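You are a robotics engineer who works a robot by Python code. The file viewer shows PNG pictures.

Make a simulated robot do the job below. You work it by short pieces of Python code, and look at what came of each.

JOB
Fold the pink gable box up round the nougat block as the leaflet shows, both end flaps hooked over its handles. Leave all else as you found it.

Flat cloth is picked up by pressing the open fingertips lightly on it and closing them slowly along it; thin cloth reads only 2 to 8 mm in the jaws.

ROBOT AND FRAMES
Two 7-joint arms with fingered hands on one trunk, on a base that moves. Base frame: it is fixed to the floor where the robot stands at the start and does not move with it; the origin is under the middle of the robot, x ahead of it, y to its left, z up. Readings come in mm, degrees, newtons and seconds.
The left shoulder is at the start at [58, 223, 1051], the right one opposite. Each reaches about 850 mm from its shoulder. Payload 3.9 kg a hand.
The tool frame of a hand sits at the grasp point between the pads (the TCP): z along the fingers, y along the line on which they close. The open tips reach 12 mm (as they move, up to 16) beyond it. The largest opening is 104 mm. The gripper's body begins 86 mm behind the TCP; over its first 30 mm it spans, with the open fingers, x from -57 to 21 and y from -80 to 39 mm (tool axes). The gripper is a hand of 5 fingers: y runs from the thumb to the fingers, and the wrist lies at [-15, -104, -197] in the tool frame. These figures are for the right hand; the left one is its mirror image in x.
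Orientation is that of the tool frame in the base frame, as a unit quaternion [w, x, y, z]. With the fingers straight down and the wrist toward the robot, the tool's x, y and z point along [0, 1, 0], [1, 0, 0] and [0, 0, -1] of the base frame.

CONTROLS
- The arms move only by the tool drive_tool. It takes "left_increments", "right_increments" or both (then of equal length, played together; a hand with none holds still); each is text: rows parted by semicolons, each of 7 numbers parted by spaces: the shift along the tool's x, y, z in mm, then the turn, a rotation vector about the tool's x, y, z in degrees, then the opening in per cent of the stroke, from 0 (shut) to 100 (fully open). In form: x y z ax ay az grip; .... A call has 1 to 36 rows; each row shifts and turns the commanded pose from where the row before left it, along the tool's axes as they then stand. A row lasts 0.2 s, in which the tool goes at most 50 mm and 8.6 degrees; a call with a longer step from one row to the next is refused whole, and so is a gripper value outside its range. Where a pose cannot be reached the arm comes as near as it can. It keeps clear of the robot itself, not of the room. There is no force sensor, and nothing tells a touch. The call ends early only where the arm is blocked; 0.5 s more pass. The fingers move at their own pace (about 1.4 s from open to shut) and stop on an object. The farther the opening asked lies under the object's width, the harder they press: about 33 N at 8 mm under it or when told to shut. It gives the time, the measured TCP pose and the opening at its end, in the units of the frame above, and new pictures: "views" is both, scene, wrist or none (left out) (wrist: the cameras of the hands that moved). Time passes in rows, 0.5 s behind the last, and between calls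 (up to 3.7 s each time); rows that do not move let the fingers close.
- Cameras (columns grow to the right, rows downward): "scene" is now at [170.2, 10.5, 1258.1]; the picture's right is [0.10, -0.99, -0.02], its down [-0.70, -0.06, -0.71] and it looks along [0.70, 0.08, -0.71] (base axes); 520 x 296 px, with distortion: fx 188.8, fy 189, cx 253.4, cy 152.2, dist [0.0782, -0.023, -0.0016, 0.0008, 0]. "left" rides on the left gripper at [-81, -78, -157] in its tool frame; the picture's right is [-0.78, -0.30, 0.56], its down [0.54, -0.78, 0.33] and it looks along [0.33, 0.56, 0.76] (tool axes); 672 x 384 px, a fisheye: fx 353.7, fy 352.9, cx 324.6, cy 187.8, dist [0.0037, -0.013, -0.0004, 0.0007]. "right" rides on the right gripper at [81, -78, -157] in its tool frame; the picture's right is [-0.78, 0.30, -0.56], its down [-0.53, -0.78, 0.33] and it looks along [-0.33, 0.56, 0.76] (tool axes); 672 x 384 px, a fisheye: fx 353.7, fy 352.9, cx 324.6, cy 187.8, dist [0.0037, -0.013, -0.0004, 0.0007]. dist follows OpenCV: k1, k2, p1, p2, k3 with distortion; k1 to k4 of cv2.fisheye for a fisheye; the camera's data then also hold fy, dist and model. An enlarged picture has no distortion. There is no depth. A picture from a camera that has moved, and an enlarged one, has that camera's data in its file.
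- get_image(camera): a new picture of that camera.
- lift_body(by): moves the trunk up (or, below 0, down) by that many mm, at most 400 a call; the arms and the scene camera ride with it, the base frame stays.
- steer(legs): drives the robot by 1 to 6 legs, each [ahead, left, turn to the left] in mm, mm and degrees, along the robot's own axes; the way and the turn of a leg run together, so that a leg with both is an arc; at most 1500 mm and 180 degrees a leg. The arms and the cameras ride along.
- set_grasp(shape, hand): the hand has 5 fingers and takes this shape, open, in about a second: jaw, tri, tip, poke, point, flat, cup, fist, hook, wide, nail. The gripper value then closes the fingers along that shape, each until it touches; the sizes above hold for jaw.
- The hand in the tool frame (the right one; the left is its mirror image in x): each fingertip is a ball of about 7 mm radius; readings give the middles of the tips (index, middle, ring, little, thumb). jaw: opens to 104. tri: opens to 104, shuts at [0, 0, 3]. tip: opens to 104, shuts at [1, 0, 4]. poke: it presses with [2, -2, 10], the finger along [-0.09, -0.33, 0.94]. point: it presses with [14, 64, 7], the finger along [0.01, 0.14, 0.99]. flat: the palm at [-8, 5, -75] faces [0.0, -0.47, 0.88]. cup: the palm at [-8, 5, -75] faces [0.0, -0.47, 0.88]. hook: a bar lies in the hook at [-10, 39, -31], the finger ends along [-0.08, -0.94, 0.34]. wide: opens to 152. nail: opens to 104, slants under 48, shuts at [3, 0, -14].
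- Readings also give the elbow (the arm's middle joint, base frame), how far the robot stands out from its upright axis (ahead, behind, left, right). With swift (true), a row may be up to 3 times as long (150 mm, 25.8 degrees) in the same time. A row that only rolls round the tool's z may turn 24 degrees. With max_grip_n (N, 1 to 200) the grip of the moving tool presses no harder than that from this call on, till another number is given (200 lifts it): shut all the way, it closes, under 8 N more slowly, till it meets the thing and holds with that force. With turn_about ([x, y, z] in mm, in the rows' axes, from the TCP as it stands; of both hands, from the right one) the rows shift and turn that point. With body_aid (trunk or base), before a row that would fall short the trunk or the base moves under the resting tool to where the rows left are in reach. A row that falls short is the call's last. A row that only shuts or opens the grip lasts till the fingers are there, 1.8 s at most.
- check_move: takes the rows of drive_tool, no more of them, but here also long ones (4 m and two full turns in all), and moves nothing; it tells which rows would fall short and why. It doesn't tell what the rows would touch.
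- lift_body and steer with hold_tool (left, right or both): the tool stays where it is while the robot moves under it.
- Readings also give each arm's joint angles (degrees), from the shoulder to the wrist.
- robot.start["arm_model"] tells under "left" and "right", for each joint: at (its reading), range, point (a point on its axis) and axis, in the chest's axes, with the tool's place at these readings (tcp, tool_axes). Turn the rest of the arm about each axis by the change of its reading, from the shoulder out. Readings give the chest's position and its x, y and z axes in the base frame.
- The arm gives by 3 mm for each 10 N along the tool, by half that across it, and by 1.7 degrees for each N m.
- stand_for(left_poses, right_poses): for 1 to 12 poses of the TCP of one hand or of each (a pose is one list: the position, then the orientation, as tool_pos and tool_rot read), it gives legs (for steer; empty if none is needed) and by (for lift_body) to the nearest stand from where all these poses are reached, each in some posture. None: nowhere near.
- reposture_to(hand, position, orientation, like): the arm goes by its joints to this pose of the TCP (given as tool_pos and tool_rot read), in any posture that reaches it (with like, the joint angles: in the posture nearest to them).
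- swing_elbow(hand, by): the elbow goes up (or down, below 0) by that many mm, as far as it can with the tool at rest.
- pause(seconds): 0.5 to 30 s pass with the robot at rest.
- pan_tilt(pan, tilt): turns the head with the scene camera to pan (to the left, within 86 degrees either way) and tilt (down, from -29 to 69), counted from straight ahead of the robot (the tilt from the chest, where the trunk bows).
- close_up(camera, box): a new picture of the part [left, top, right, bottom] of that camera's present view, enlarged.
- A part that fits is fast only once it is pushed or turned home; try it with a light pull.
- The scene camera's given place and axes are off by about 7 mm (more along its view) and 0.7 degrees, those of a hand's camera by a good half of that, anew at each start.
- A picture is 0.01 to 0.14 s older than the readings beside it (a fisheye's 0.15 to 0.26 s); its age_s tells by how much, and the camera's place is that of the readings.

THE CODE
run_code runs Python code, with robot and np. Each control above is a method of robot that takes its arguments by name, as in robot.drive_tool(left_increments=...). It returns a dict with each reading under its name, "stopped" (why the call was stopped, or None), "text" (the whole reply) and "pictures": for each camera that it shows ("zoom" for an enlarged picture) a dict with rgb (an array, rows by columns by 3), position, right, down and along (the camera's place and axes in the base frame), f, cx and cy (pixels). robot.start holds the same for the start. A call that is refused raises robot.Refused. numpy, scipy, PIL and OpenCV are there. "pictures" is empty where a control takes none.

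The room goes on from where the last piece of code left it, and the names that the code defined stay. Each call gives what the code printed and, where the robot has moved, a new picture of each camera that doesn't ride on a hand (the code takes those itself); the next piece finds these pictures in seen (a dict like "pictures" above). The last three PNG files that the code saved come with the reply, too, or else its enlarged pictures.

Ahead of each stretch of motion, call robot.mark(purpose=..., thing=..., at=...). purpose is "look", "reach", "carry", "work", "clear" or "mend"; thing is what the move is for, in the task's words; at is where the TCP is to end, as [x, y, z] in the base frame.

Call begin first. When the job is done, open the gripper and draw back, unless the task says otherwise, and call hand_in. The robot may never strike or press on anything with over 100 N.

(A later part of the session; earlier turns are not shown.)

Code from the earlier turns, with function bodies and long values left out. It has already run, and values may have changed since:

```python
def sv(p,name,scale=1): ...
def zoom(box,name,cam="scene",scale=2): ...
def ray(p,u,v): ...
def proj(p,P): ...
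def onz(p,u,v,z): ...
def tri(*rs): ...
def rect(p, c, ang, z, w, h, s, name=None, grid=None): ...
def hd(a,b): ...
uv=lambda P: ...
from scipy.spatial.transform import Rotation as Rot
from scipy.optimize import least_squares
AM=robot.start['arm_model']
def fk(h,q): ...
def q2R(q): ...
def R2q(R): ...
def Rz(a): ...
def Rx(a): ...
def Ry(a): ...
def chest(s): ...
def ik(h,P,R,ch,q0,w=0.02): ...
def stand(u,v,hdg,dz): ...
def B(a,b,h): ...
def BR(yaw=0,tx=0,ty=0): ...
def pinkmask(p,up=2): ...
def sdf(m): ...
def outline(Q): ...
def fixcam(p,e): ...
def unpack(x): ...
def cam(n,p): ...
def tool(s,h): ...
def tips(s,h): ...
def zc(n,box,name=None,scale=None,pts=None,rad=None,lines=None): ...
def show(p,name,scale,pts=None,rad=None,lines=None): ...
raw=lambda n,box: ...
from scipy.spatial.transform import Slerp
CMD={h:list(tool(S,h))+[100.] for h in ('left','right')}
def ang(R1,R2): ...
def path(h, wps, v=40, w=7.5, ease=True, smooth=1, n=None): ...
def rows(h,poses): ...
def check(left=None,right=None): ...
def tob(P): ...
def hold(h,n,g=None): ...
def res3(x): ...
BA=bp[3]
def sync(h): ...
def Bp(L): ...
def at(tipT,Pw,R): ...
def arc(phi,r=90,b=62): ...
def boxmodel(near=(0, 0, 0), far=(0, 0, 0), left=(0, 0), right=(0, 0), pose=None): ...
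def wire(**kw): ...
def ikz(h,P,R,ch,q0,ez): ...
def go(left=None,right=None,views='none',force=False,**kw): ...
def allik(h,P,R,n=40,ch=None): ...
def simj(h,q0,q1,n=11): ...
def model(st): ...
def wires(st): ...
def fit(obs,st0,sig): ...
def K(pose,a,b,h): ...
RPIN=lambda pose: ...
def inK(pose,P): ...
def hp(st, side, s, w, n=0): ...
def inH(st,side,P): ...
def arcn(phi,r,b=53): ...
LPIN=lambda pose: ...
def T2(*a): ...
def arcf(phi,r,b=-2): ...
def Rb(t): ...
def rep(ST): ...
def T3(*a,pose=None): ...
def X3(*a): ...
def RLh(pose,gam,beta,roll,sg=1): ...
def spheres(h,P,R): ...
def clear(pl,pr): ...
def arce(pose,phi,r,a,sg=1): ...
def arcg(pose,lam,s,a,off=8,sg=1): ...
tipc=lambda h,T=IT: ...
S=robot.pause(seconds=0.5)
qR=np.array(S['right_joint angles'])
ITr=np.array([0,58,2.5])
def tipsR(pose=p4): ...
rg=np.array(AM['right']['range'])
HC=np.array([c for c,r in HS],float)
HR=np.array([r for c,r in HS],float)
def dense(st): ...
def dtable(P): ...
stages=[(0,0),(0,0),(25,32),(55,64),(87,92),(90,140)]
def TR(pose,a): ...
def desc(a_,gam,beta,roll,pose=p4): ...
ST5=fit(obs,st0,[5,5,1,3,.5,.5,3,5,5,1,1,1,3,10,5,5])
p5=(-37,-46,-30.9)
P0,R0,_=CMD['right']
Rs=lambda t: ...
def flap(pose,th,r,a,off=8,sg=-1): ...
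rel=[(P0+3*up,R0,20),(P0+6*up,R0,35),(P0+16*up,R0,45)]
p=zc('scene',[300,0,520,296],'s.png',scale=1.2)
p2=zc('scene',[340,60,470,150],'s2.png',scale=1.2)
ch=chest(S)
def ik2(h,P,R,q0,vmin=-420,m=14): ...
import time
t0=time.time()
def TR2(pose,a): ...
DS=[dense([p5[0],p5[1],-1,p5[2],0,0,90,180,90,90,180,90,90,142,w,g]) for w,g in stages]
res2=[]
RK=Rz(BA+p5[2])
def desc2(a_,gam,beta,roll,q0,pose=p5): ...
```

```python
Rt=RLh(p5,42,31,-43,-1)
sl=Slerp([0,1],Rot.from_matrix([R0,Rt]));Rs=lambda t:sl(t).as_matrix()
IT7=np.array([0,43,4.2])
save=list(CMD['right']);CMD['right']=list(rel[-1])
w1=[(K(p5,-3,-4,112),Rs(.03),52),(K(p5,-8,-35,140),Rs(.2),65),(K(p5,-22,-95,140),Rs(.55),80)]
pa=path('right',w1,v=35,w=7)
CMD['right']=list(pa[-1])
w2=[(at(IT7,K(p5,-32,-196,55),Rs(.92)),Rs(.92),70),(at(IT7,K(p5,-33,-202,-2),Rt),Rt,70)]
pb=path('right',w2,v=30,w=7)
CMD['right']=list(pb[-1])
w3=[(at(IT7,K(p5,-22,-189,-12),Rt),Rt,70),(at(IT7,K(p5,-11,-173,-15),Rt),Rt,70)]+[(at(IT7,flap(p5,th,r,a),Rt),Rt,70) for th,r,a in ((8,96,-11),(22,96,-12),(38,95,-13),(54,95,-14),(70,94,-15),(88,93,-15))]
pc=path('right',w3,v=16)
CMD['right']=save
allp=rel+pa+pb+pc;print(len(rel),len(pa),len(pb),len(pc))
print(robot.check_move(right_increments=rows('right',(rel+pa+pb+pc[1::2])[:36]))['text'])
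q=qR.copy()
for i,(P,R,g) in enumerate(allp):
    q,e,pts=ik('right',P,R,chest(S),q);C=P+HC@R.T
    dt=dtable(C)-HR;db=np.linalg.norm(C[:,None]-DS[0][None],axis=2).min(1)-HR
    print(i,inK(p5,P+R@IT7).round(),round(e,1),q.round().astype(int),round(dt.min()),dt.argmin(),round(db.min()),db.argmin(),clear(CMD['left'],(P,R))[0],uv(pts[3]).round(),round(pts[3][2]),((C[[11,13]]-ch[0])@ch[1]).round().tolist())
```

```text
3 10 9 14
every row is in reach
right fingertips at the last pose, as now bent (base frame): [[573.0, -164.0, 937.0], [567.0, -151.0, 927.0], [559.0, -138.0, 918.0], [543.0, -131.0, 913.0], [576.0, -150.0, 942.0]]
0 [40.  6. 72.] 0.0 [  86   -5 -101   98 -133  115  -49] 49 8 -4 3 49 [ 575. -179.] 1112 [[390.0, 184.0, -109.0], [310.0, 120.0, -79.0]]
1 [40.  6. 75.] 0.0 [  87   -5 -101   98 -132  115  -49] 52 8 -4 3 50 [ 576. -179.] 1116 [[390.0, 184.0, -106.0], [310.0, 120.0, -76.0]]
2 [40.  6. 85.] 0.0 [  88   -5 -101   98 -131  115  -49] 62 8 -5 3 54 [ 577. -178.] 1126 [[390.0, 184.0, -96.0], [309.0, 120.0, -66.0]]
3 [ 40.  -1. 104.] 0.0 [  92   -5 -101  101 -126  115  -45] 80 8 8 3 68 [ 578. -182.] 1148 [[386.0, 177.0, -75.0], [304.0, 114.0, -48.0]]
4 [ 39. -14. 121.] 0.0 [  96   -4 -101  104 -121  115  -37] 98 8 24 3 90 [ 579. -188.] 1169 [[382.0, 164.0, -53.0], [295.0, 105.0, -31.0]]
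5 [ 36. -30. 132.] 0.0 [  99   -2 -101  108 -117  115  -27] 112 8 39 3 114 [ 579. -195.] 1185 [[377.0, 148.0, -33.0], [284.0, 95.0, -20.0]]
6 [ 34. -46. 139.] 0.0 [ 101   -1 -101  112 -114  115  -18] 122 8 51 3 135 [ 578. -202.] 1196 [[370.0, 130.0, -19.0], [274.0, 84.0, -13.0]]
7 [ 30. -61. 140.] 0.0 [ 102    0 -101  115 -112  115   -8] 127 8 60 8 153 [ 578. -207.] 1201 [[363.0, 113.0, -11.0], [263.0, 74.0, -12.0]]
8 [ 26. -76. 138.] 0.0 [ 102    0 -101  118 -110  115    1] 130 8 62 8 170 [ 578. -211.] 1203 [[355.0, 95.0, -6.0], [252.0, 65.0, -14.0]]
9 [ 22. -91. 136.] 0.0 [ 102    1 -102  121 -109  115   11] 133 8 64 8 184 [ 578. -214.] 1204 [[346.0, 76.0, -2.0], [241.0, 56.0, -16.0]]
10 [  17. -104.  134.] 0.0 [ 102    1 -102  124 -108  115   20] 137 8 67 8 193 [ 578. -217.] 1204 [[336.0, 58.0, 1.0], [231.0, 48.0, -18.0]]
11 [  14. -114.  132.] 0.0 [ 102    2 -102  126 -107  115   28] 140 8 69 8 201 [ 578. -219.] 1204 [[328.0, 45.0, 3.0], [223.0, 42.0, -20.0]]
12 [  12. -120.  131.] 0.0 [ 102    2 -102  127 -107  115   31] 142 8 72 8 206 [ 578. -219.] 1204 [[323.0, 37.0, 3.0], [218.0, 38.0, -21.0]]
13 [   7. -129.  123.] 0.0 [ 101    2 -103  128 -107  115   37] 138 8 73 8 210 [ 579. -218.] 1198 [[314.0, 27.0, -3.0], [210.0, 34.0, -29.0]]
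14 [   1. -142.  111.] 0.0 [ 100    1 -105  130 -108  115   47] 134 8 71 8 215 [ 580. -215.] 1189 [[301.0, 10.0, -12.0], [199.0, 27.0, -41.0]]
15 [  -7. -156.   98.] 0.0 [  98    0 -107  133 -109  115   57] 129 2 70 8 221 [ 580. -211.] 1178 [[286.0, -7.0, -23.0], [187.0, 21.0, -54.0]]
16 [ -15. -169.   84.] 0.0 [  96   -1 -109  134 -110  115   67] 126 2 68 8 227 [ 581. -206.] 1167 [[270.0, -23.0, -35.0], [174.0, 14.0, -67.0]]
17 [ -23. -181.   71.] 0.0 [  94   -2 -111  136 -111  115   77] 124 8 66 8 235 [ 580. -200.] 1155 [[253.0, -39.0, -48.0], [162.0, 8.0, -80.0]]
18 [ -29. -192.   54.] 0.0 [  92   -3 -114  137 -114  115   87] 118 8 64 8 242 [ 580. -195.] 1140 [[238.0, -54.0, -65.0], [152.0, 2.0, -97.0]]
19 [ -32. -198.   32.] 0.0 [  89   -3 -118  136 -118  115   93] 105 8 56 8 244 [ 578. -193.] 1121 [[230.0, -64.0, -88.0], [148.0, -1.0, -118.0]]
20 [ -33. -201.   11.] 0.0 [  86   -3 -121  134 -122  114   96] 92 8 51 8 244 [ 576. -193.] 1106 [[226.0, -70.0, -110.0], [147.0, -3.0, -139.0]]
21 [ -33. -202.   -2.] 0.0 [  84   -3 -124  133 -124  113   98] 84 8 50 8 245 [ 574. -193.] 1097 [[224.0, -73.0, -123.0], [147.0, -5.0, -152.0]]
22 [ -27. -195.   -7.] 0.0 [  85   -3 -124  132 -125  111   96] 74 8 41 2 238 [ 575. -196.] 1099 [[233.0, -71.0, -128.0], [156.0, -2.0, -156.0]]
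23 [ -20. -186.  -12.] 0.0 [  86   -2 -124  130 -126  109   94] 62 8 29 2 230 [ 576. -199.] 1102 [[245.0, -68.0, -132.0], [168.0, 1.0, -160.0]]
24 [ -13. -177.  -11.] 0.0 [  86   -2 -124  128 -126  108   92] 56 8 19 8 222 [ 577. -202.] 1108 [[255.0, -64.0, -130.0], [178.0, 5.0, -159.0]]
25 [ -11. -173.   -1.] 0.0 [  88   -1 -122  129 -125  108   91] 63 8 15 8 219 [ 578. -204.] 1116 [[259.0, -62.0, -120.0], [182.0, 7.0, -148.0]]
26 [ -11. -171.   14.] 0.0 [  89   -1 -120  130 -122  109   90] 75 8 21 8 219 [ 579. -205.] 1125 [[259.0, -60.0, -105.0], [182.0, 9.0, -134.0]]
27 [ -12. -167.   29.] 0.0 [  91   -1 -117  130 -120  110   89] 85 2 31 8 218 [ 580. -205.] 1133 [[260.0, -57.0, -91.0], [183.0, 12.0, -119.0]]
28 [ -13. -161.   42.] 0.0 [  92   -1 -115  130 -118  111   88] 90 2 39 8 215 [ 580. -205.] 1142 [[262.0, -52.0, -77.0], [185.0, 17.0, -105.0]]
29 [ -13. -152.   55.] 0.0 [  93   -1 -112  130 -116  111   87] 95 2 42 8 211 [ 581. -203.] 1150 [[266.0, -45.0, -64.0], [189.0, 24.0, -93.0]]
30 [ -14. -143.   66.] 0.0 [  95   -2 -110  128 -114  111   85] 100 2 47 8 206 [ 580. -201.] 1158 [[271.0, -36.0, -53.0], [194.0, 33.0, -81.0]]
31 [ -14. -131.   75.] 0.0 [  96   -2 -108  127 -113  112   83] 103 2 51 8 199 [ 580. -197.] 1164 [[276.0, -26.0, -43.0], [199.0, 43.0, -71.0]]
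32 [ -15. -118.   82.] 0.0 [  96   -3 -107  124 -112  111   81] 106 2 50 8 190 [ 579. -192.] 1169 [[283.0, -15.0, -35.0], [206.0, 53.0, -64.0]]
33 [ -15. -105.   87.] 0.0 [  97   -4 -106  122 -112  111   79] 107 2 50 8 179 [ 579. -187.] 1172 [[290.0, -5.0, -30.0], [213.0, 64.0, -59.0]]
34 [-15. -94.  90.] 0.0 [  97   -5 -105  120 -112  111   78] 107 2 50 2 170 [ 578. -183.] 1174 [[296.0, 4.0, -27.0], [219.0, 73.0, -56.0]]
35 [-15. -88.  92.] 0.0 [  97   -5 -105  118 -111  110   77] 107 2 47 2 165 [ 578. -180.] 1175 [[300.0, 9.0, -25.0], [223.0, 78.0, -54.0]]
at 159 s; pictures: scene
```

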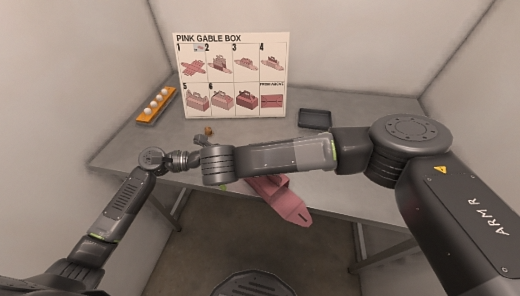

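```python
dl=RK@np.array([0.5,-0.5,-1.0])
pl=[(CMD['left'][0]+dl,CMD['left'][1],100)]
robot.mark(purpose='clear',thing='handles of the gable box',at=list(pa[-1][0]))
go(left=pl,right=rel+pa)
robot.mark(purpose='reach',thing='right end flap of the gable box',at=list(pb[-1][0]))
S=robot.set_grasp(shape='tip',hand='right');CMD['right'][2]=100
print(S['right_fingertips'],inK(p5,tips(S,'left')[0]),S['left_fingertips'][0])
z1=zc('left',[250,110,480,340],'l.png')
z2=robot.get_image(camera='right')['pictures']['right'];show(cam('right',z2),'r.png',1.5)
```

```text
left t 163.1 rows 13 box [-68.4  26.5  66.3] err [-0.7 -2.2  1.9] rot [-0.5 -0.3  0.4] open 91.9 q [  6  30  -3 103 107 -64 -15] elbow v [293. 384.] 870
right t 163.1 rows 13 box [-103.5 -115.   139.9] err [ 1.2  1.2 -0.1] rot [ 0.1 -0.  -0.3] open 84.0 q [ 112   -1 -108  127 -101  105   34] elbow v [ 571. -209.] 1256
[[0.3, 53.6, 3.6], [-9.6, -4.0, -45.1], [-25.3, -6.7, -49.9], [-36.6, -9.1, -55.2], [-0.3, -58.9, 0.6]] [-15.98  52.4   81.82] [0.0, 51.4, 4.0]
at 165 s; pictures: scene, l.png, r.png
```

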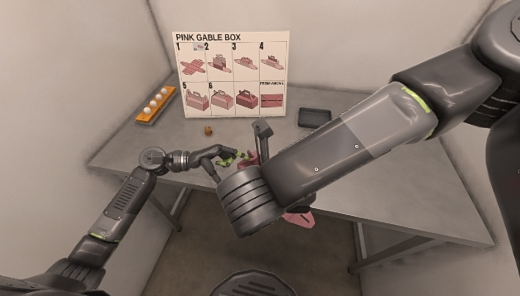

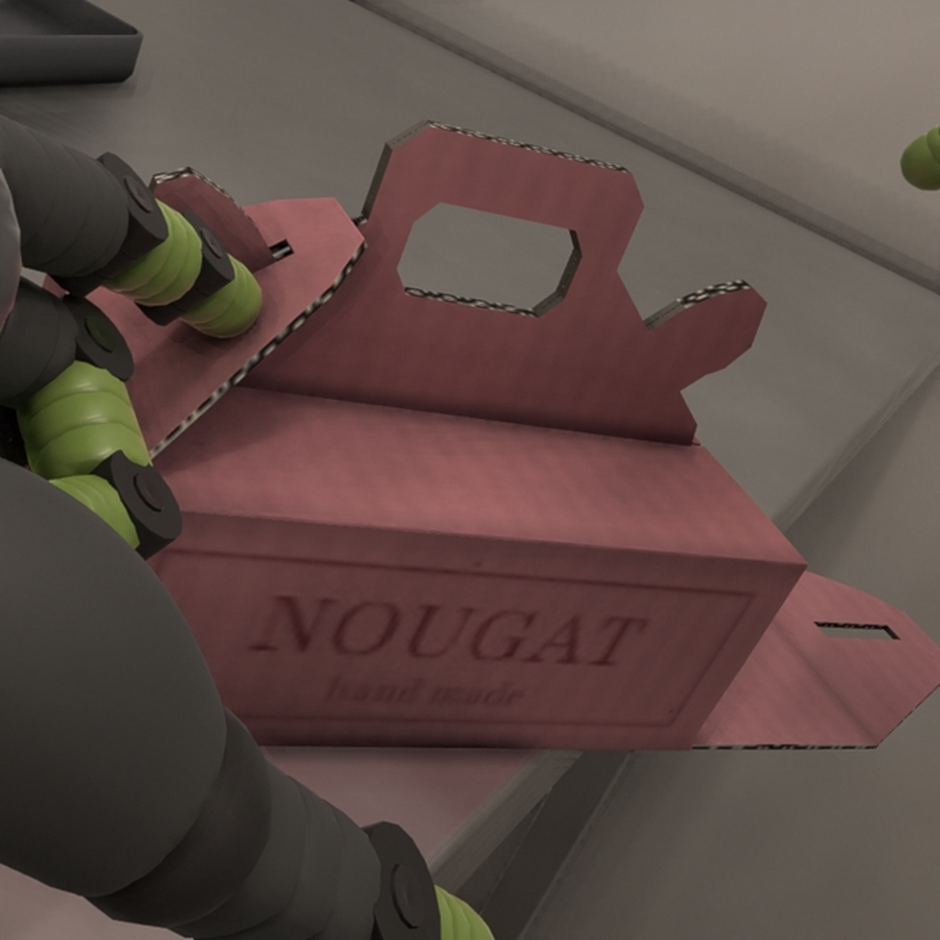

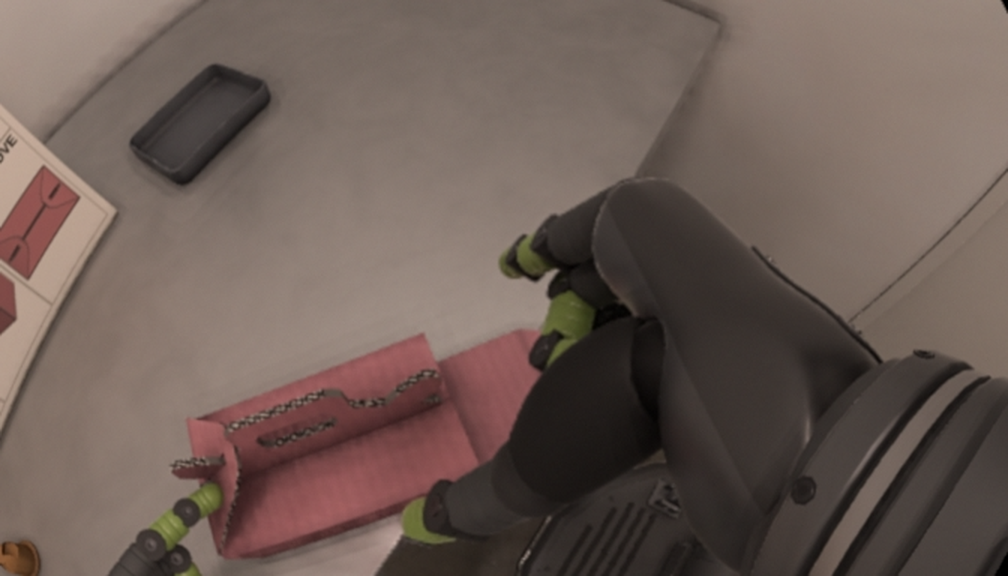

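```python
z1=zc('left',[250,110,480,340],'l.png')
z2=zc('right',[100,170,370,384],'r.png')
z3=zc('right',[230,210,330,310],'r2.png')
print(z2['rgb'].shape)
```

```text
(672, 672, 3)
at 168 s; pictures: l.png, r.png, r2.png
```

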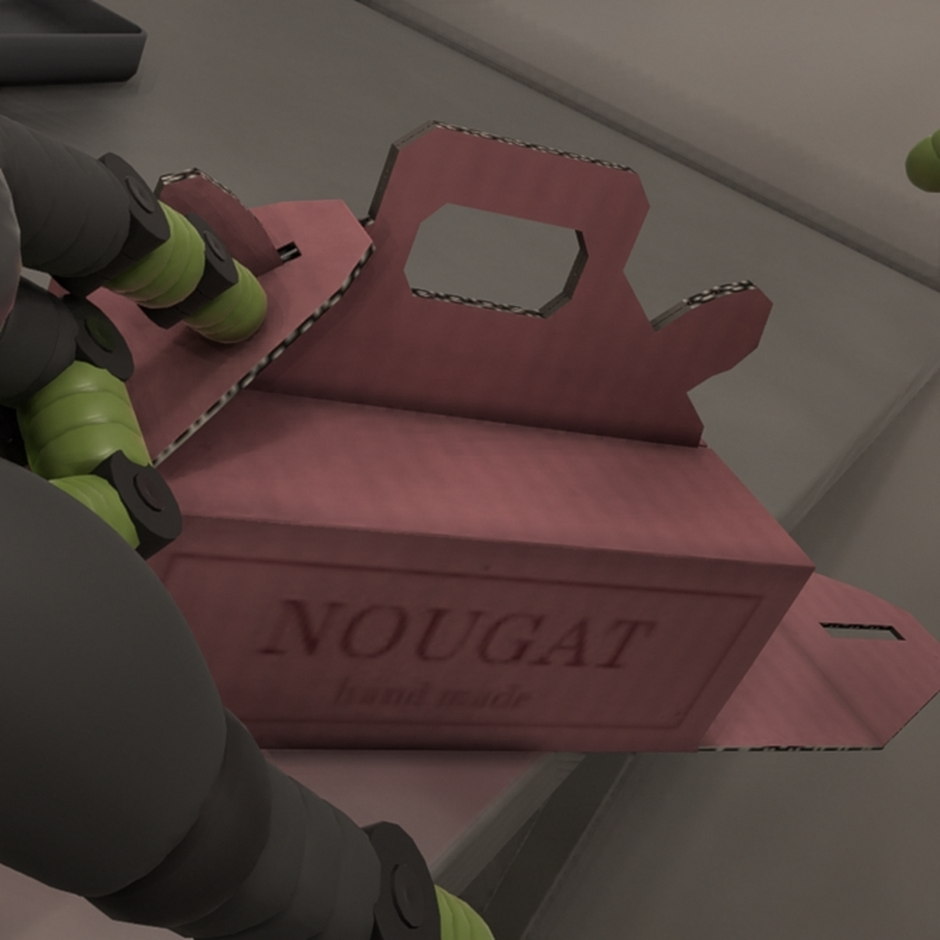

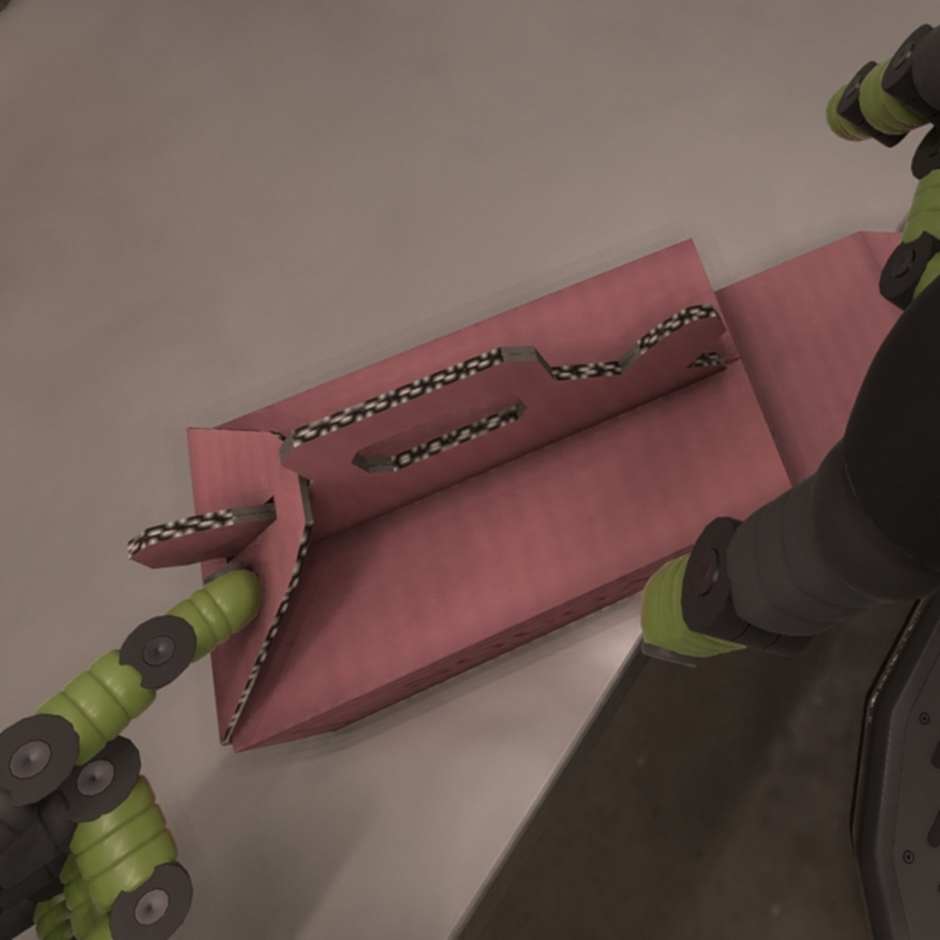

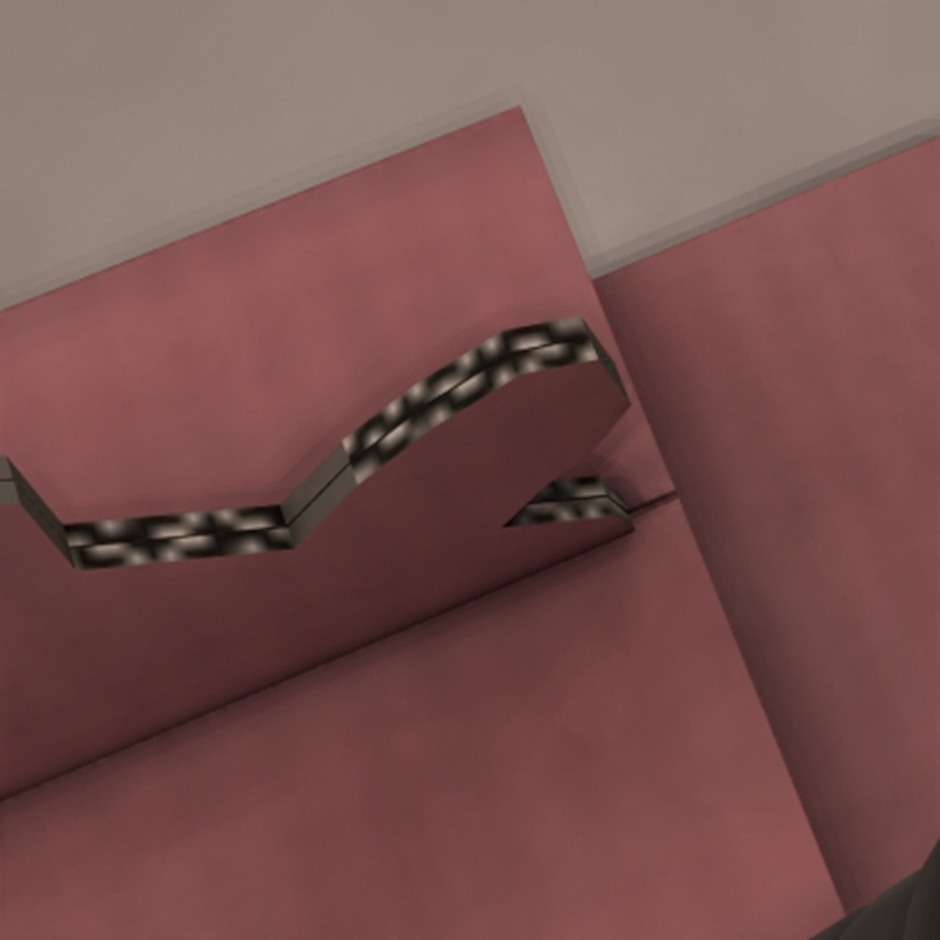

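```python
obs=[(z2,1.4,[('left1',0,(189,429)),('left1',5,(223,744)),('left1',3,(303,476)),('left1',4,(306,525)),('near0',1,(238,750)),('far0',2,(692,239)),('right0',1,(862,232)),('near2',13,(298,444)),('near2',14,(503,363)),('near2',17,(622,375)),('near2',21,(716,317)),('near2',6,(130,558))]),
     (z1,1.4,[('near0',2,(813,568)),('near0',3,(699,750)),('near2',12,(399,148)),('near2',13,(436,127)),('near2',14,(637,173)),('near2',21,(772,305)),('near2',20,(756,290)),('near2',22,(757,348)),('near2',25,(689,392)),('near2',17,(660,330)),('right0',2,(884,748)),('left1',2,(344,200)),('left1',3,(372,241))])]
st0=ST5.copy();st0[2]=-1;st0[4:12]=[0,0,90,180,90,90,180,90];st0[12:14]=[90,140]
ST6=fit(obs,st0,[5,5,1,3,1,.5,3,5,5,3,3,3,3,10,5,5])
show(z1,'l.png',1.4,None,None,wires(ST6));show(z2,'r.png',1.4,None,None,wires(ST6))
S=robot.pause(seconds=0.5)
print(S['right_fingertips'],inK(p5,tips(S,'left')[0]),S['left_fingertips'][0],inK(p5,tipc('left')))
```

```text
pose [-40.5 -49.7   0.5 -29.8   1.3   0.2] near [ 86.7 179.6  91.7] far [ 91.7 180.   90. ] left [ 91.5 139.9] right [1.9 0. ] maxres 9.1
[[0.8, 54.7, 4.2], [-9.6, -4.1, -47.0], [-25.7, -7.8, -54.2], [-35.6, -7.8, -62.1], [-0.3, -58.9, 0.6]] [-17.44  51.79  80.56] [0.6, 50.1, 4.2] [-10.27  55.88  82.99]
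at 171 s; pictures: scene, l.png, r.png
```

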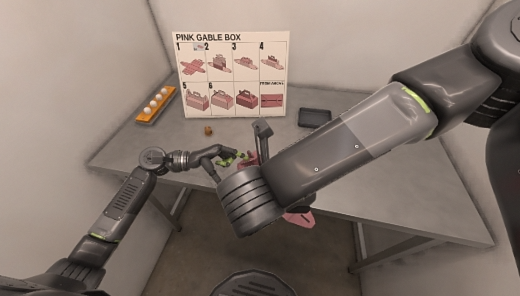

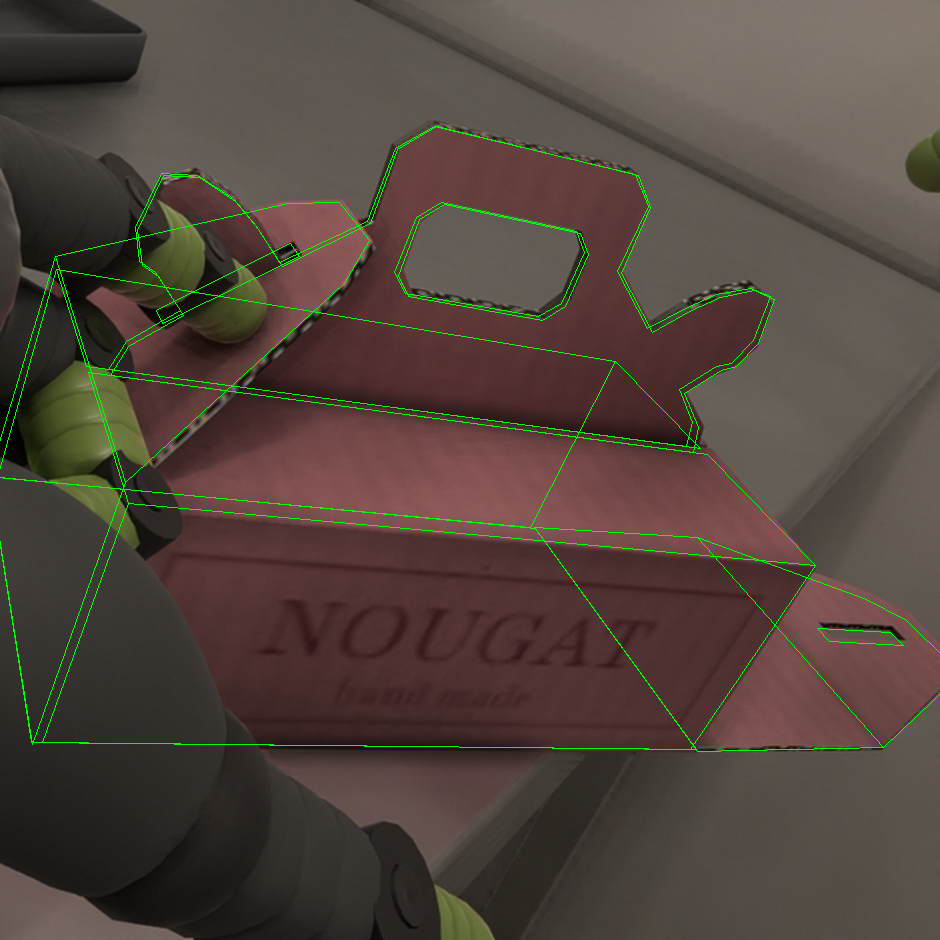

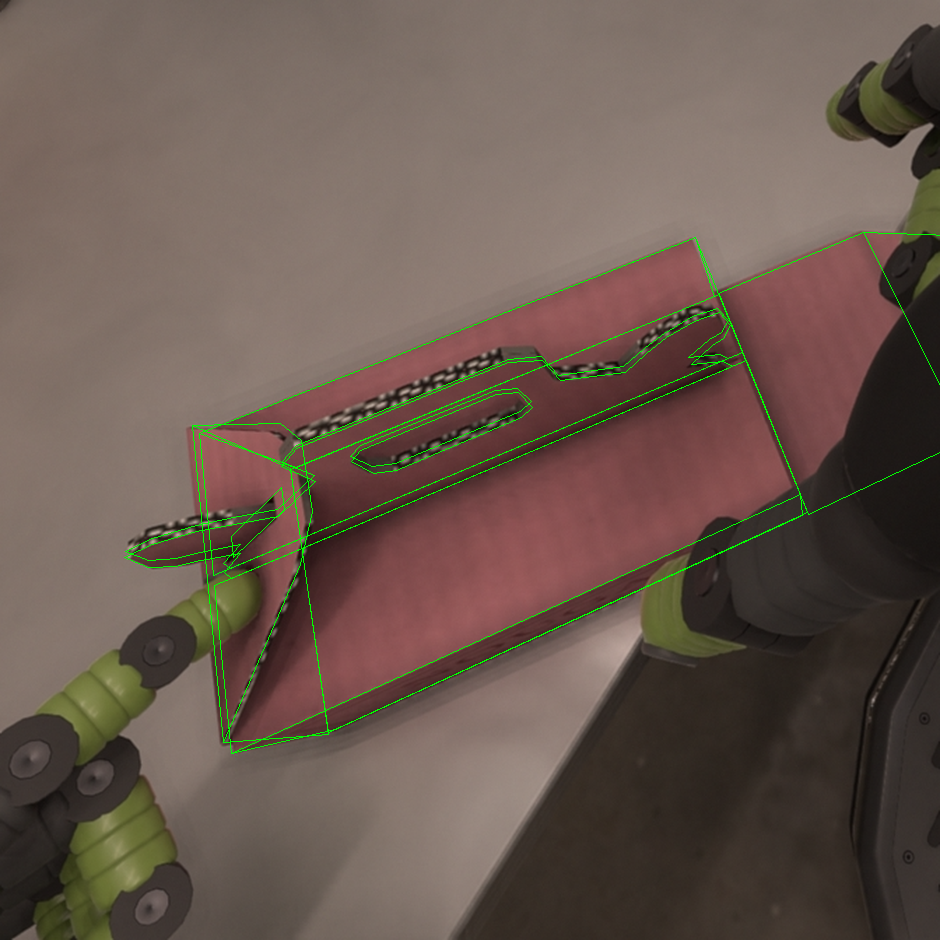

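```python
p6=(-40.5,-49.7,-30.2)
Rt=RLh(p6,42,31,-43,-1)
Rn=CMD['right'][1];sl=Slerp([0,1],Rot.from_matrix([Rn,Rt]));Rs=lambda t:sl(t).as_matrix()
w2=[(at(IT7,K(p6,-28,-182,58),Rs(.8)),Rs(.8),70),(at(IT7,K(p6,-34,-192,-4),Rt),Rt,70)]
pb=path('right',w2,v=30,w=7)
robot.mark(purpose='reach',thing='right end flap of the gable box',at=list(pb[-1][0]))
go(right=pb)
S=robot.pause(seconds=0.5)
print(S['right_fingertips'],[inK(p6,t).round(1) for t in tips(S,'right')],inK(p6,tips(S,'left')[0]),S['left_fingertips'][0])
st=ST6.copy()
z1=zc('left',[330,110,590,370],'l.png',lines=wires(st))
z2=zc('right',[130,60,450,380],'r.png',lines=wires(st))
```

```text
right t 173.3 rows 9 box [-162.8 -166.8   23.2] err [ 2.4 -1.7 -0.1] rot [ 0.6  0.1 -0.3] open 69.7 q [  83   -2 -123  133 -127  114   95] elbow v [ 573. -203.] 1090
[[0.1, 44.4, 3.5], [-9.6, -4.1, -47.0], [-25.7, -7.8, -54.2], [-37.2, -8.2, -62.3], [0.0, -44.0, 2.7]] [array([ -30.8, -193.5,   -4.6]), array([ -82.3, -188.3,   43.6]), array([ -99.7, -187.4,   39.3]), array([-113.2, -190.3,   36.5]), array([ -59.3, -128.2,   47.8])] [-15.6   55.62  81.21] [0.0, 49.5, 4.8]
at 175 s; pictures: scene, l.png, r.png
```

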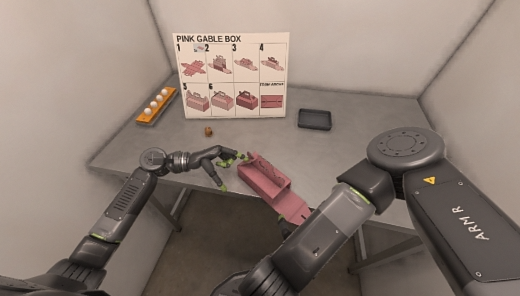

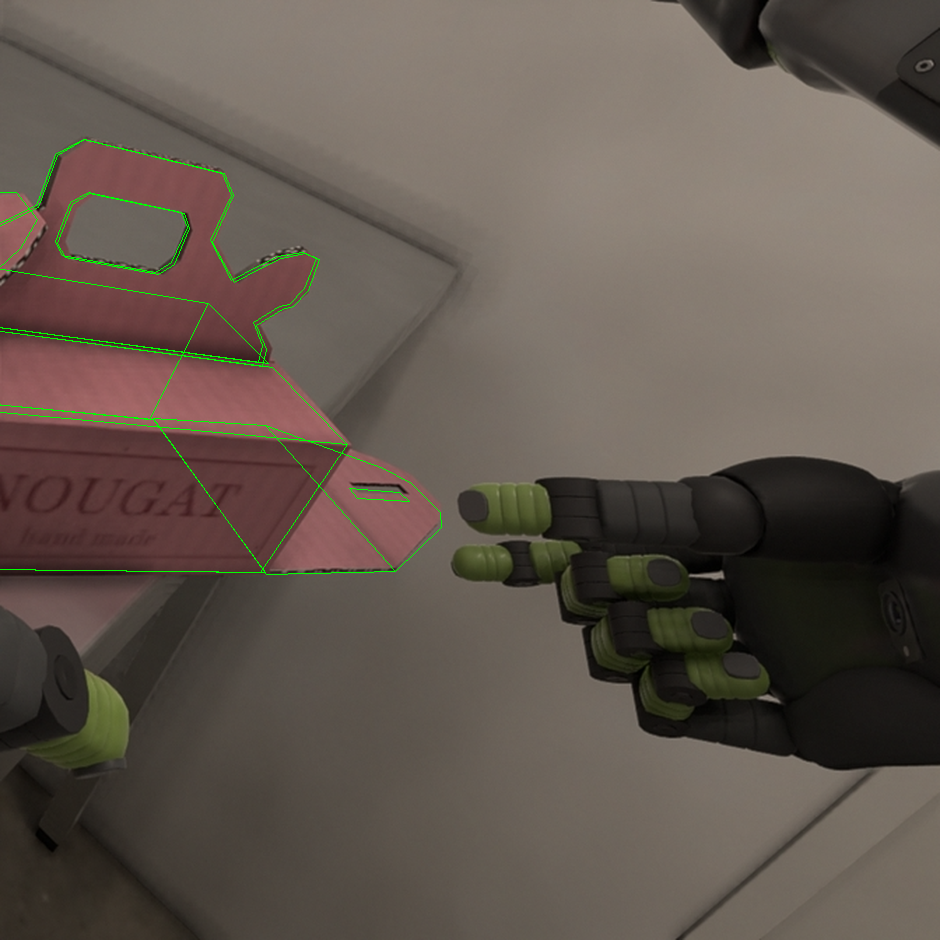

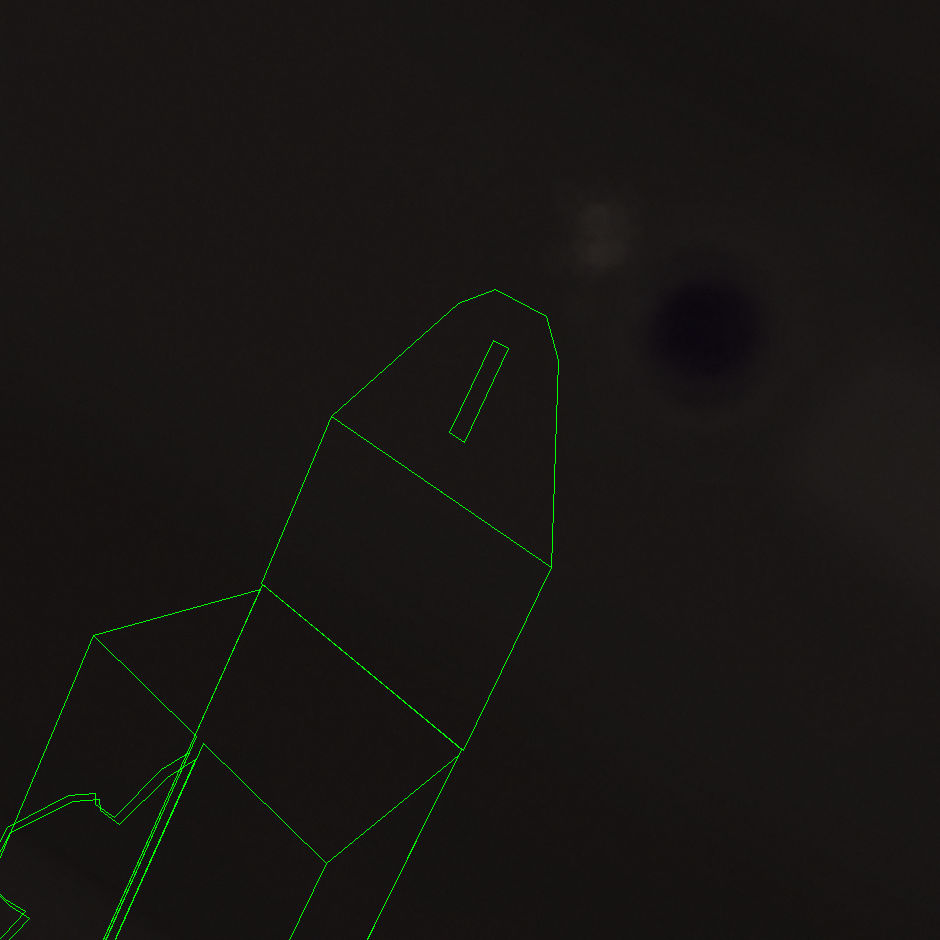

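```python
z2=robot.get_image(camera='right')['pictures']['right'];show(cam('right',z2),'r.png',1.2)
z1=robot.get_image(camera='left')['pictures']['left'];show(cam('left',z1),'l.png',1.5)
zs=zc('scene',[200,140,420,296],'s.png')
def camgap(q):
    p,R,pts=fk('right',q);c=p+R@np.array([81,-78,-157.]);a_,b_=pts[3],pts[5];u=(b_-a_)/np.linalg.norm(b_-a_);t=(c-a_)@u
    return round(np.linalg.norm(c-a_-t*u)),round(np.linalg.norm(b_-a_)-t)
print(camgap(np.array(S['right_joint angles'])),camgap(qR))
print([ (np.round(fk('right',qR)[2][i])).tolist() for i in range(7)])
```

```text
(9, 107) (93, -53)
[[38.0, -154.0, 0.0], [38.0, -224.0, 0.0], [136.0, -215.0, -7.0], [361.0, -174.0, -28.0], [357.0, -77.0, -45.0], [308.0, 120.0, -78.0], [345.0, 99.0, -113.0]]
at 178 s; pictures: r.png, l.png, s.png
```

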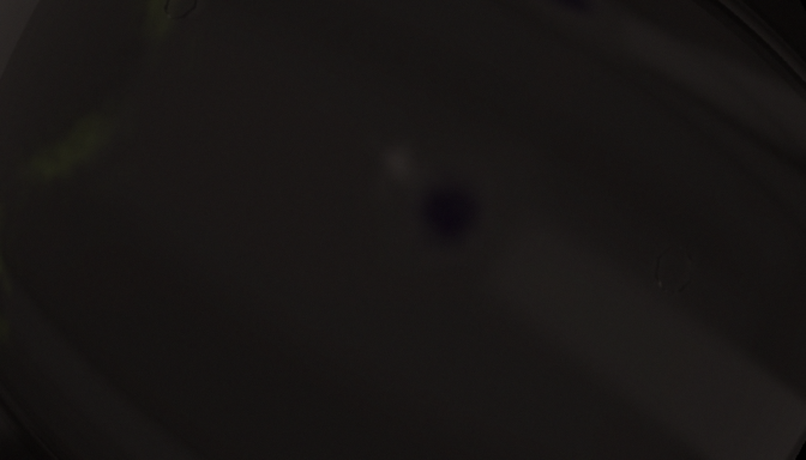

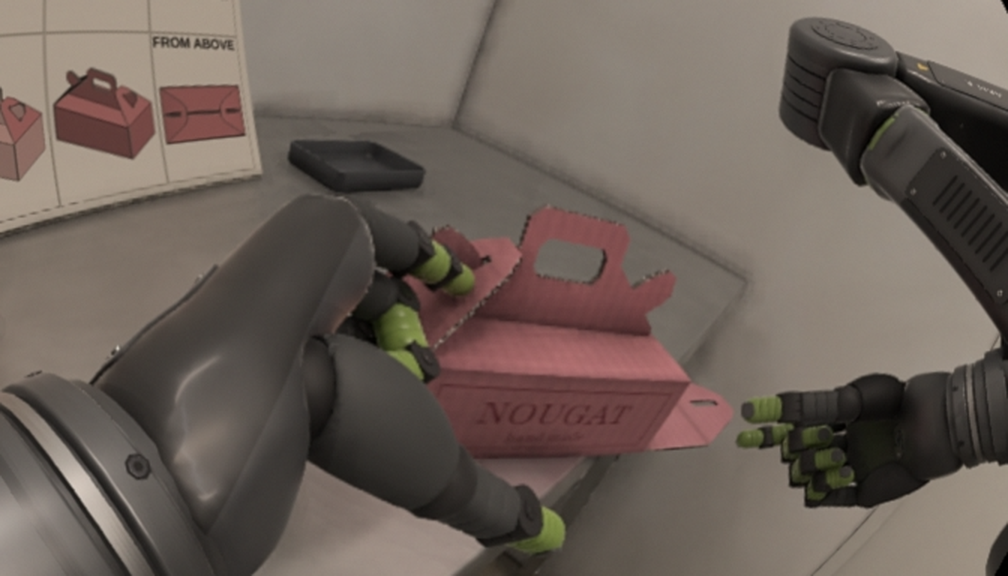

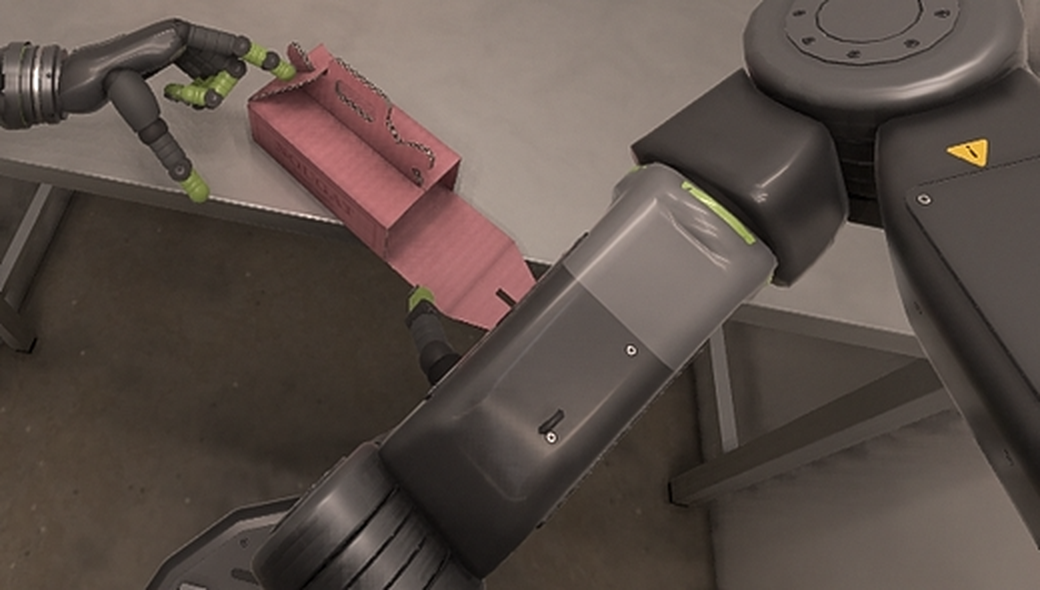

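```python
qN=np.array(S['right_joint angles']);ch=chest(S);Rn=CMD['right'][1]
DS=[dense([p6[0],p6[1],-1,p6[2],0,0,90,180,90,90,180,90,90,142,w,g]) for w,g in stages]
out=[]
for gam in (20,30,40,50,60):
  for beta in (28,35,42,49):
    for roll in (-20,-10,0,10,20,30):
        R=RLh(p6,gam,beta,roll,-1);d=R@np.array([0,.25,.97]);slope=np.degrees(np.arcsin(-d[2]))
        q=qN.copy();gaps=[];cl=[];ok=True;qs=[]
        for T,D in zip(TR2(p6,-15),DS[1:]):
            P=at(ITr,T,R);q,e,pts=ik2('right',P,R,q,m=6);C=P+HC@R.T
            if e>1: ok=False;break
            gaps.append(camgap(q)[0]);qs.append(q.round().astype(int))
            cl.append((round((dtable(C)-HR).min()),round((np.linalg.norm(C[:,None]-D[None],axis=2).min(1)-HR).min()),clear(CMD['left'],(P,R))[0],round(((C[13]-ch[0])@ch[1])[0])))
        if ok and min(gaps)>=48: out.append(((gam,beta,roll),round(slope),gaps,np.min(cl,0).tolist(),round(ang(R,Rn)),qs[0].tolist(),qs[-1].tolist()))
for o in sorted(out,key=lambda o:o[1]): print(o)
```

```text
((30, 42, 0), 40, [53, 52, 63, 78, 84], [74, 14, 129, 120], 52, [86, -21, -143, 125, -128, 113, 63], [102, -20, -120, 116, -119, 110, 39])
((40, 42, 0), 40, [52, 51, 61, 75, 82], [74, 15, 108, 136], 46, [86, -21, -138, 119, -119, 113, 65], [101, -23, -119, 107, -111, 112, 42])
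((20, 42, -10), 43, [53, 53, 65, 80, 85], [72, 14, 145, 123], 50, [89, -17, -142, 132, -135, 110, 64], [107, -16, -119, 122, -120, 102, 42])
((30, 42, -10), 43, [50, 51, 61, 75, 82], [73, 14, 126, 135], 43, [89, -17, -137, 126, -126, 109, 67], [103, -17, -116, 114, -115, 108, 43])
((40, 42, -10), 43, [48, 48, 58, 71, 78], [63, 15, 108, 153], 36, [88, -17, -134, 120, -118, 109, 68], [101, -20, -115, 106, -109, 110, 46])
((20, 42, -20), 45, [55, 56, 66, 79, 85], [71, 13, 143, 140], 42, [90, -10, -136, 133, -135, 107, 64], [103, -10, -113, 120, -119, 103, 42])
((30, 42, -20), 45, [50, 50, 60, 73, 79], [70, 14, 126, 153], 33, [88, -10, -131, 127, -127, 108, 67], [103, -14, -112, 113, -112, 105, 47])
((30, 49, 10), 45, [68, 68, 77, 90, 95], [73, 14, 125, 117], 64, [86, -21, -143, 126, -129, 114, 52], [102, -19, -120, 117, -120, 110, 28])
((40, 49, 10), 45, [67, 67, 75, 87, 92], [73, 15, 102, 133], 57, [86, -21, -139, 120, -120, 113, 54], [102, -22, -119, 108, -112, 112, 31])
((20, 49, 0), 47, [68, 68, 79, 91, 95], [71, 14, 147, 121], 62, [89, -17, -143, 132, -135, 110, 53], [107, -16, -120, 122, -120, 102, 31])
((30, 49, 0), 47, [66, 66, 75, 87, 92], [72, 14, 126, 133], 54, [89, -18, -138, 126, -125, 110, 55], [102, -17, -116, 114, -116, 109, 32])
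((40, 49, 0), 47, [64, 64, 72, 84, 89], [71, 15, 107, 151], 48, [88, -18, -134, 120, -117, 110, 57], [102, -20, -115, 106, -109, 110, 35])
((50, 49, 0), 47, [62, 62, 70, 81, 87], [56, 14, 80, 174], 42, [88, -18, -131, 113, -110, 110, 58], [101, -23, -115, 97, -102, 111, 37])
((20, 49, -10), 50, [68, 69, 78, 90, 94], [70, 14, 140, 138], 53, [91, -13, -137, 132, -132, 107, 55], [104, -12, -114, 119, -118, 103, 32])
((30, 49, -10), 50, [65, 65, 73, 85, 90], [70, 14, 122, 151], 45, [89, -12, -132, 126, -124, 108, 57], [103, -16, -113, 112, -110, 105, 36])
((40, 49, -10), 50, [61, 61, 69, 81, 86], [61, 15, 105, 170], 39, [88, -12, -128, 120, -117, 109, 59], [101, -18, -112, 104, -106, 109, 38])
((50, 49, -10), 50, [58, 58, 65, 77, 82], [41, 14, 73, 194], 34, [87, -12, -126, 113, -110, 109, 61], [101, -20, -112, 95, -100, 110, 42])
((60, 49, -10), 50, [55, 54, 62, 74, 79], [21, 7, 43, 222], 31, [87, -12, -124, 107, -104, 109, 64], [101, -22, -113, 86, -94, 111, 44])
((20, 49, -20), 52, [69, 70, 78, 88, 92], [69, 14, 137, 157], 44, [91, -7, -131, 131, -129, 104, 56], [103, -9, -110, 117, -114, 103, 34])
((30, 49, -20), 52, [64, 64, 71, 82, 87], [66, 14, 122, 171], 37, [89, -7, -127, 126, -122, 106, 59], [101, -12, -109, 109, -109, 106, 38])
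((40, 49, -20), 52, [59, 58, 65, 77, 82], [47, 15, 100, 191], 30, [86, -6, -123, 120, -117, 109, 61], [101, -15, -109, 102, -103, 107, 43])
((50, 49, -20), 52, [54, 53, 60, 72, 77], [28, 11, 73, 215], 26, [86, -7, -120, 114, -111, 109, 64], [100, -17, -109, 94, -98, 109, 46])
((60, 49, -20), 52, [50, 48, 55, 67, 73], [11, -4, 51, 242], 25, [87, -8, -120, 108, -104, 107, 68], [100, -19, -110, 86, -93, 110, 50])
at 178 s; pictures: none, as the robot has not moved
```

```python
IT7=np.array([0.1,44.4,3.5])
Rt=RLh(p6,46,48,2,-1)
sl=Slerp([0,1],Rot.from_matrix([Rn,Rt]));Rs=lambda t:sl(t).as_matrix()
def cir(pose,ph,r,a): return K(pose,a,-(76.5+r*np.cos(np.radians(ph))),-1+r*np.sin(np.radians(ph)))
save=list(CMD['right'])
wi=[(at(IT7,K(p6,-24,-183,-17),Rs(.5)),Rs(.5),70),(at(IT7,K(p6,-10,-169,-28),Rt),Rt,70)]
pi_=path('right',wi,v=30,w=7.5)
CMD['right']=list(pi_[-1])
wu=[(at(IT7,cir(p6,ph,r,a),Rt),Rt,70) for ph,r,a in ((0,92,-10),(17,91,-11),(36,92,-13),(55,94,-14),(68,94,-15),(79,93.5,-15))]
pu=path('right',wu,v=15)
CMD['right']=save
LHs=lambda: (tool(S,'left')[0]+(HC*[-1,1,1])@tool(S,'left')[1].T)
HC7=HC.copy();HC7[0]=[5,39,-37];HC7[8]=[0,-44,2.7];HC7[9]=[0,-45,-25];HC7[10]=[0,-50,-50]
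q=qN.copy();L=LHs()
for P,R,g in pi_+pu+[(at(IT7,arcg(p6,50,36,-15,sg=-1),Rt),Rt,70)]:
    q,e,pts=ik('right',P,R,ch,q);C=P+HC7@R.T
    dl_=np.linalg.norm(C[:,None]-L[None],axis=2)-HR[:,None]-HR[None]
    print(inK(p6,P+R@IT7).round(),round(e,1),q.round().astype(int),'gap',camgap(q)[0],'tab',round((dtable(C)-HR).min()),'LH',round(dl_.min()),np.unravel_index(dl_.argmin(),dl_.shape),round(((C[13]-ch[0])@ch[1])[0]))
print(robot.check_move(right_increments=rows('right',pi_+pu))['text'])
```

```text
[ -32. -192.   -7.] 0.0 [  83   -3 -124  130 -126  114   91] gap 11 tab 73 LH 157 (np.int64(8), np.int64(8)) 153
[ -29. -189.  -11.] 0.0 [  83   -5 -125  128 -124  114   86] gap 18 tab 68 LH 153 (np.int64(8), np.int64(8)) 155
[ -26. -186.  -14.] 0.0 [  83   -7 -126  126 -122  113   80] gap 27 tab 64 LH 149 (np.int64(8), np.int64(8)) 157
[ -23. -182.  -18.] 0.0 [  84   -9 -128  123 -121  113   75] gap 36 tab 61 LH 148 (np.int64(8), np.int64(8)) 159
[ -19. -179.  -21.] 0.0 [  84  -11 -130  121 -120  113   69] gap 45 tab 60 LH 149 (np.int64(8), np.int64(8)) 162
[ -14. -174.  -24.] 0.0 [  84  -13 -132  118 -119  113   63] gap 54 tab 60 LH 151 (np.int64(15), np.int64(8)) 164
[ -12. -171.  -26.] 0.0 [  84  -15 -133  117 -119  113   59] gap 60 tab 60 LH 149 (np.int64(15), np.int64(8)) 165
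[ -10. -169.  -28.] 0.0 [  84  -15 -134  116 -118  112   56] gap 63 tab 60 LH 146 (np.int64(11), np.int64(8)) 166
[ -10. -169.  -18.] 0.0 [  85  -15 -133  117 -118  113   56] gap 63 tab 60 LH 147 (np.int64(15), np.int64(8)) 166
[ -10. -168.   -6.] 0.0 [  87  -15 -131  119 -116  114   56] gap 63 tab 59 LH 146 (np.int64(8), np.int64(8)) 165
[ -10. -166.    9.] 0.0 [  89  -14 -129  120 -115  115   56] gap 63 tab 59 LH 140 (np.int64(8), np.int64(8)) 165
[ -11. -163.   23.] 0.0 [  91  -14 -127  121 -112  115   56] gap 63 tab 61 LH 134 (np.int64(8), np.int64(8)) 166
[ -12. -158.   36.] 0.0 [  93  -15 -125  122 -110  115   55] gap 64 tab 65 LH 128 (np.int64(8), np.int64(8)) 167
[ -13. -152.   49.] 0.0 [  95  -15 -123  122 -109  115   54] gap 66 tab 70 LH 121 (np.int64(8), np.int64(8)) 170
[ -13. -144.   61.] 0.0 [  97  -15 -121  121 -107  115   52] gap 68 tab 75 LH 114 (np.int64(8), np.int64(8)) 173
[ -14. -134.   71.] 0.0 [  99  -15 -119  120 -106  115   51] gap 70 tab 80 LH 106 (np.int64(8), np.int64(8)) 178
[ -14. -122.   80.] 0.0 [ 100  -16 -118  119 -105  115   48] gap 73 tab 84 LH 97 (np.int64(8), np.int64(8)) 183
[ -15. -110.   86.] 0.0 [ 101  -16 -117  116 -105  115   46] gap 76 tab 86 LH 89 (np.int64(8), np.int64(8)) 190
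[ -15. -101.   89.] 0.0 [ 101  -17 -116  115 -105  114   44] gap 78 tab 87 LH 82 (np.int64(8), np.int64(8)) 195
[-15. -94.  91.] 0.0 [ 102  -17 -116  113 -105  114   43] gap 79 tab 88 LH 78 (np.int64(8), np.int64(8)) 198
[-15. -54.  85.] 0.0 [ 101  -20 -116  104 -106  112   37] gap 87 tab 78 LH 47 (np.int64(8), np.int64(8)) 222
every row is in reach
right fingertips at the last pose, as now bent (base frame): [[549.0, -192.0, 910.0], [513.0, -139.0, 941.0], [497.0, -134.0, 936.0], [483.0, -131.0, 933.0], [558.0, -103.0, 909.0]]
at 180 s; pictures: scene
```

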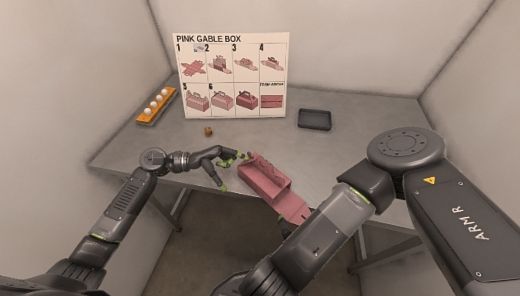

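```python
robot.mark(purpose='work',thing='right end flap of the gable box',at=list(pu[-3][0]))
CMD['right']=list(pi_[-1])
pu=path('right',wu[:5],v=15)
CMD['right']=save
go(right=pi_+pu)
S=robot.pause(seconds=0.5)
print(S['right_fingertips'][0],inK(p6,tips(S,'right')[0]),inK(p6,tips(S,'left')[0]),S['left_fingertips'][0],camgap(np.array(S['right_joint angles'])))
z1=zc('left',[270,90,530,350],'l.png')
z2=zc('right',[130,60,450,380],'r.png')
```

```text
right t 184.3 rows 19 box [-121.9  -96.4   88.4] err [1.8 0.  0.7] rot [0.1 0.3 0. ] open 74.1 q [ 100  -16 -116  117 -105  116   47] elbow v [ 565. -127.] 1188
[0.1, 42.8, 3.5] [ -14.47 -109.51   86.53] [-14.34  57.1   81.92] [0.2, 50.9, 3.2] (75, 77)
at 186 s; pictures: scene, l.png, r.png
```

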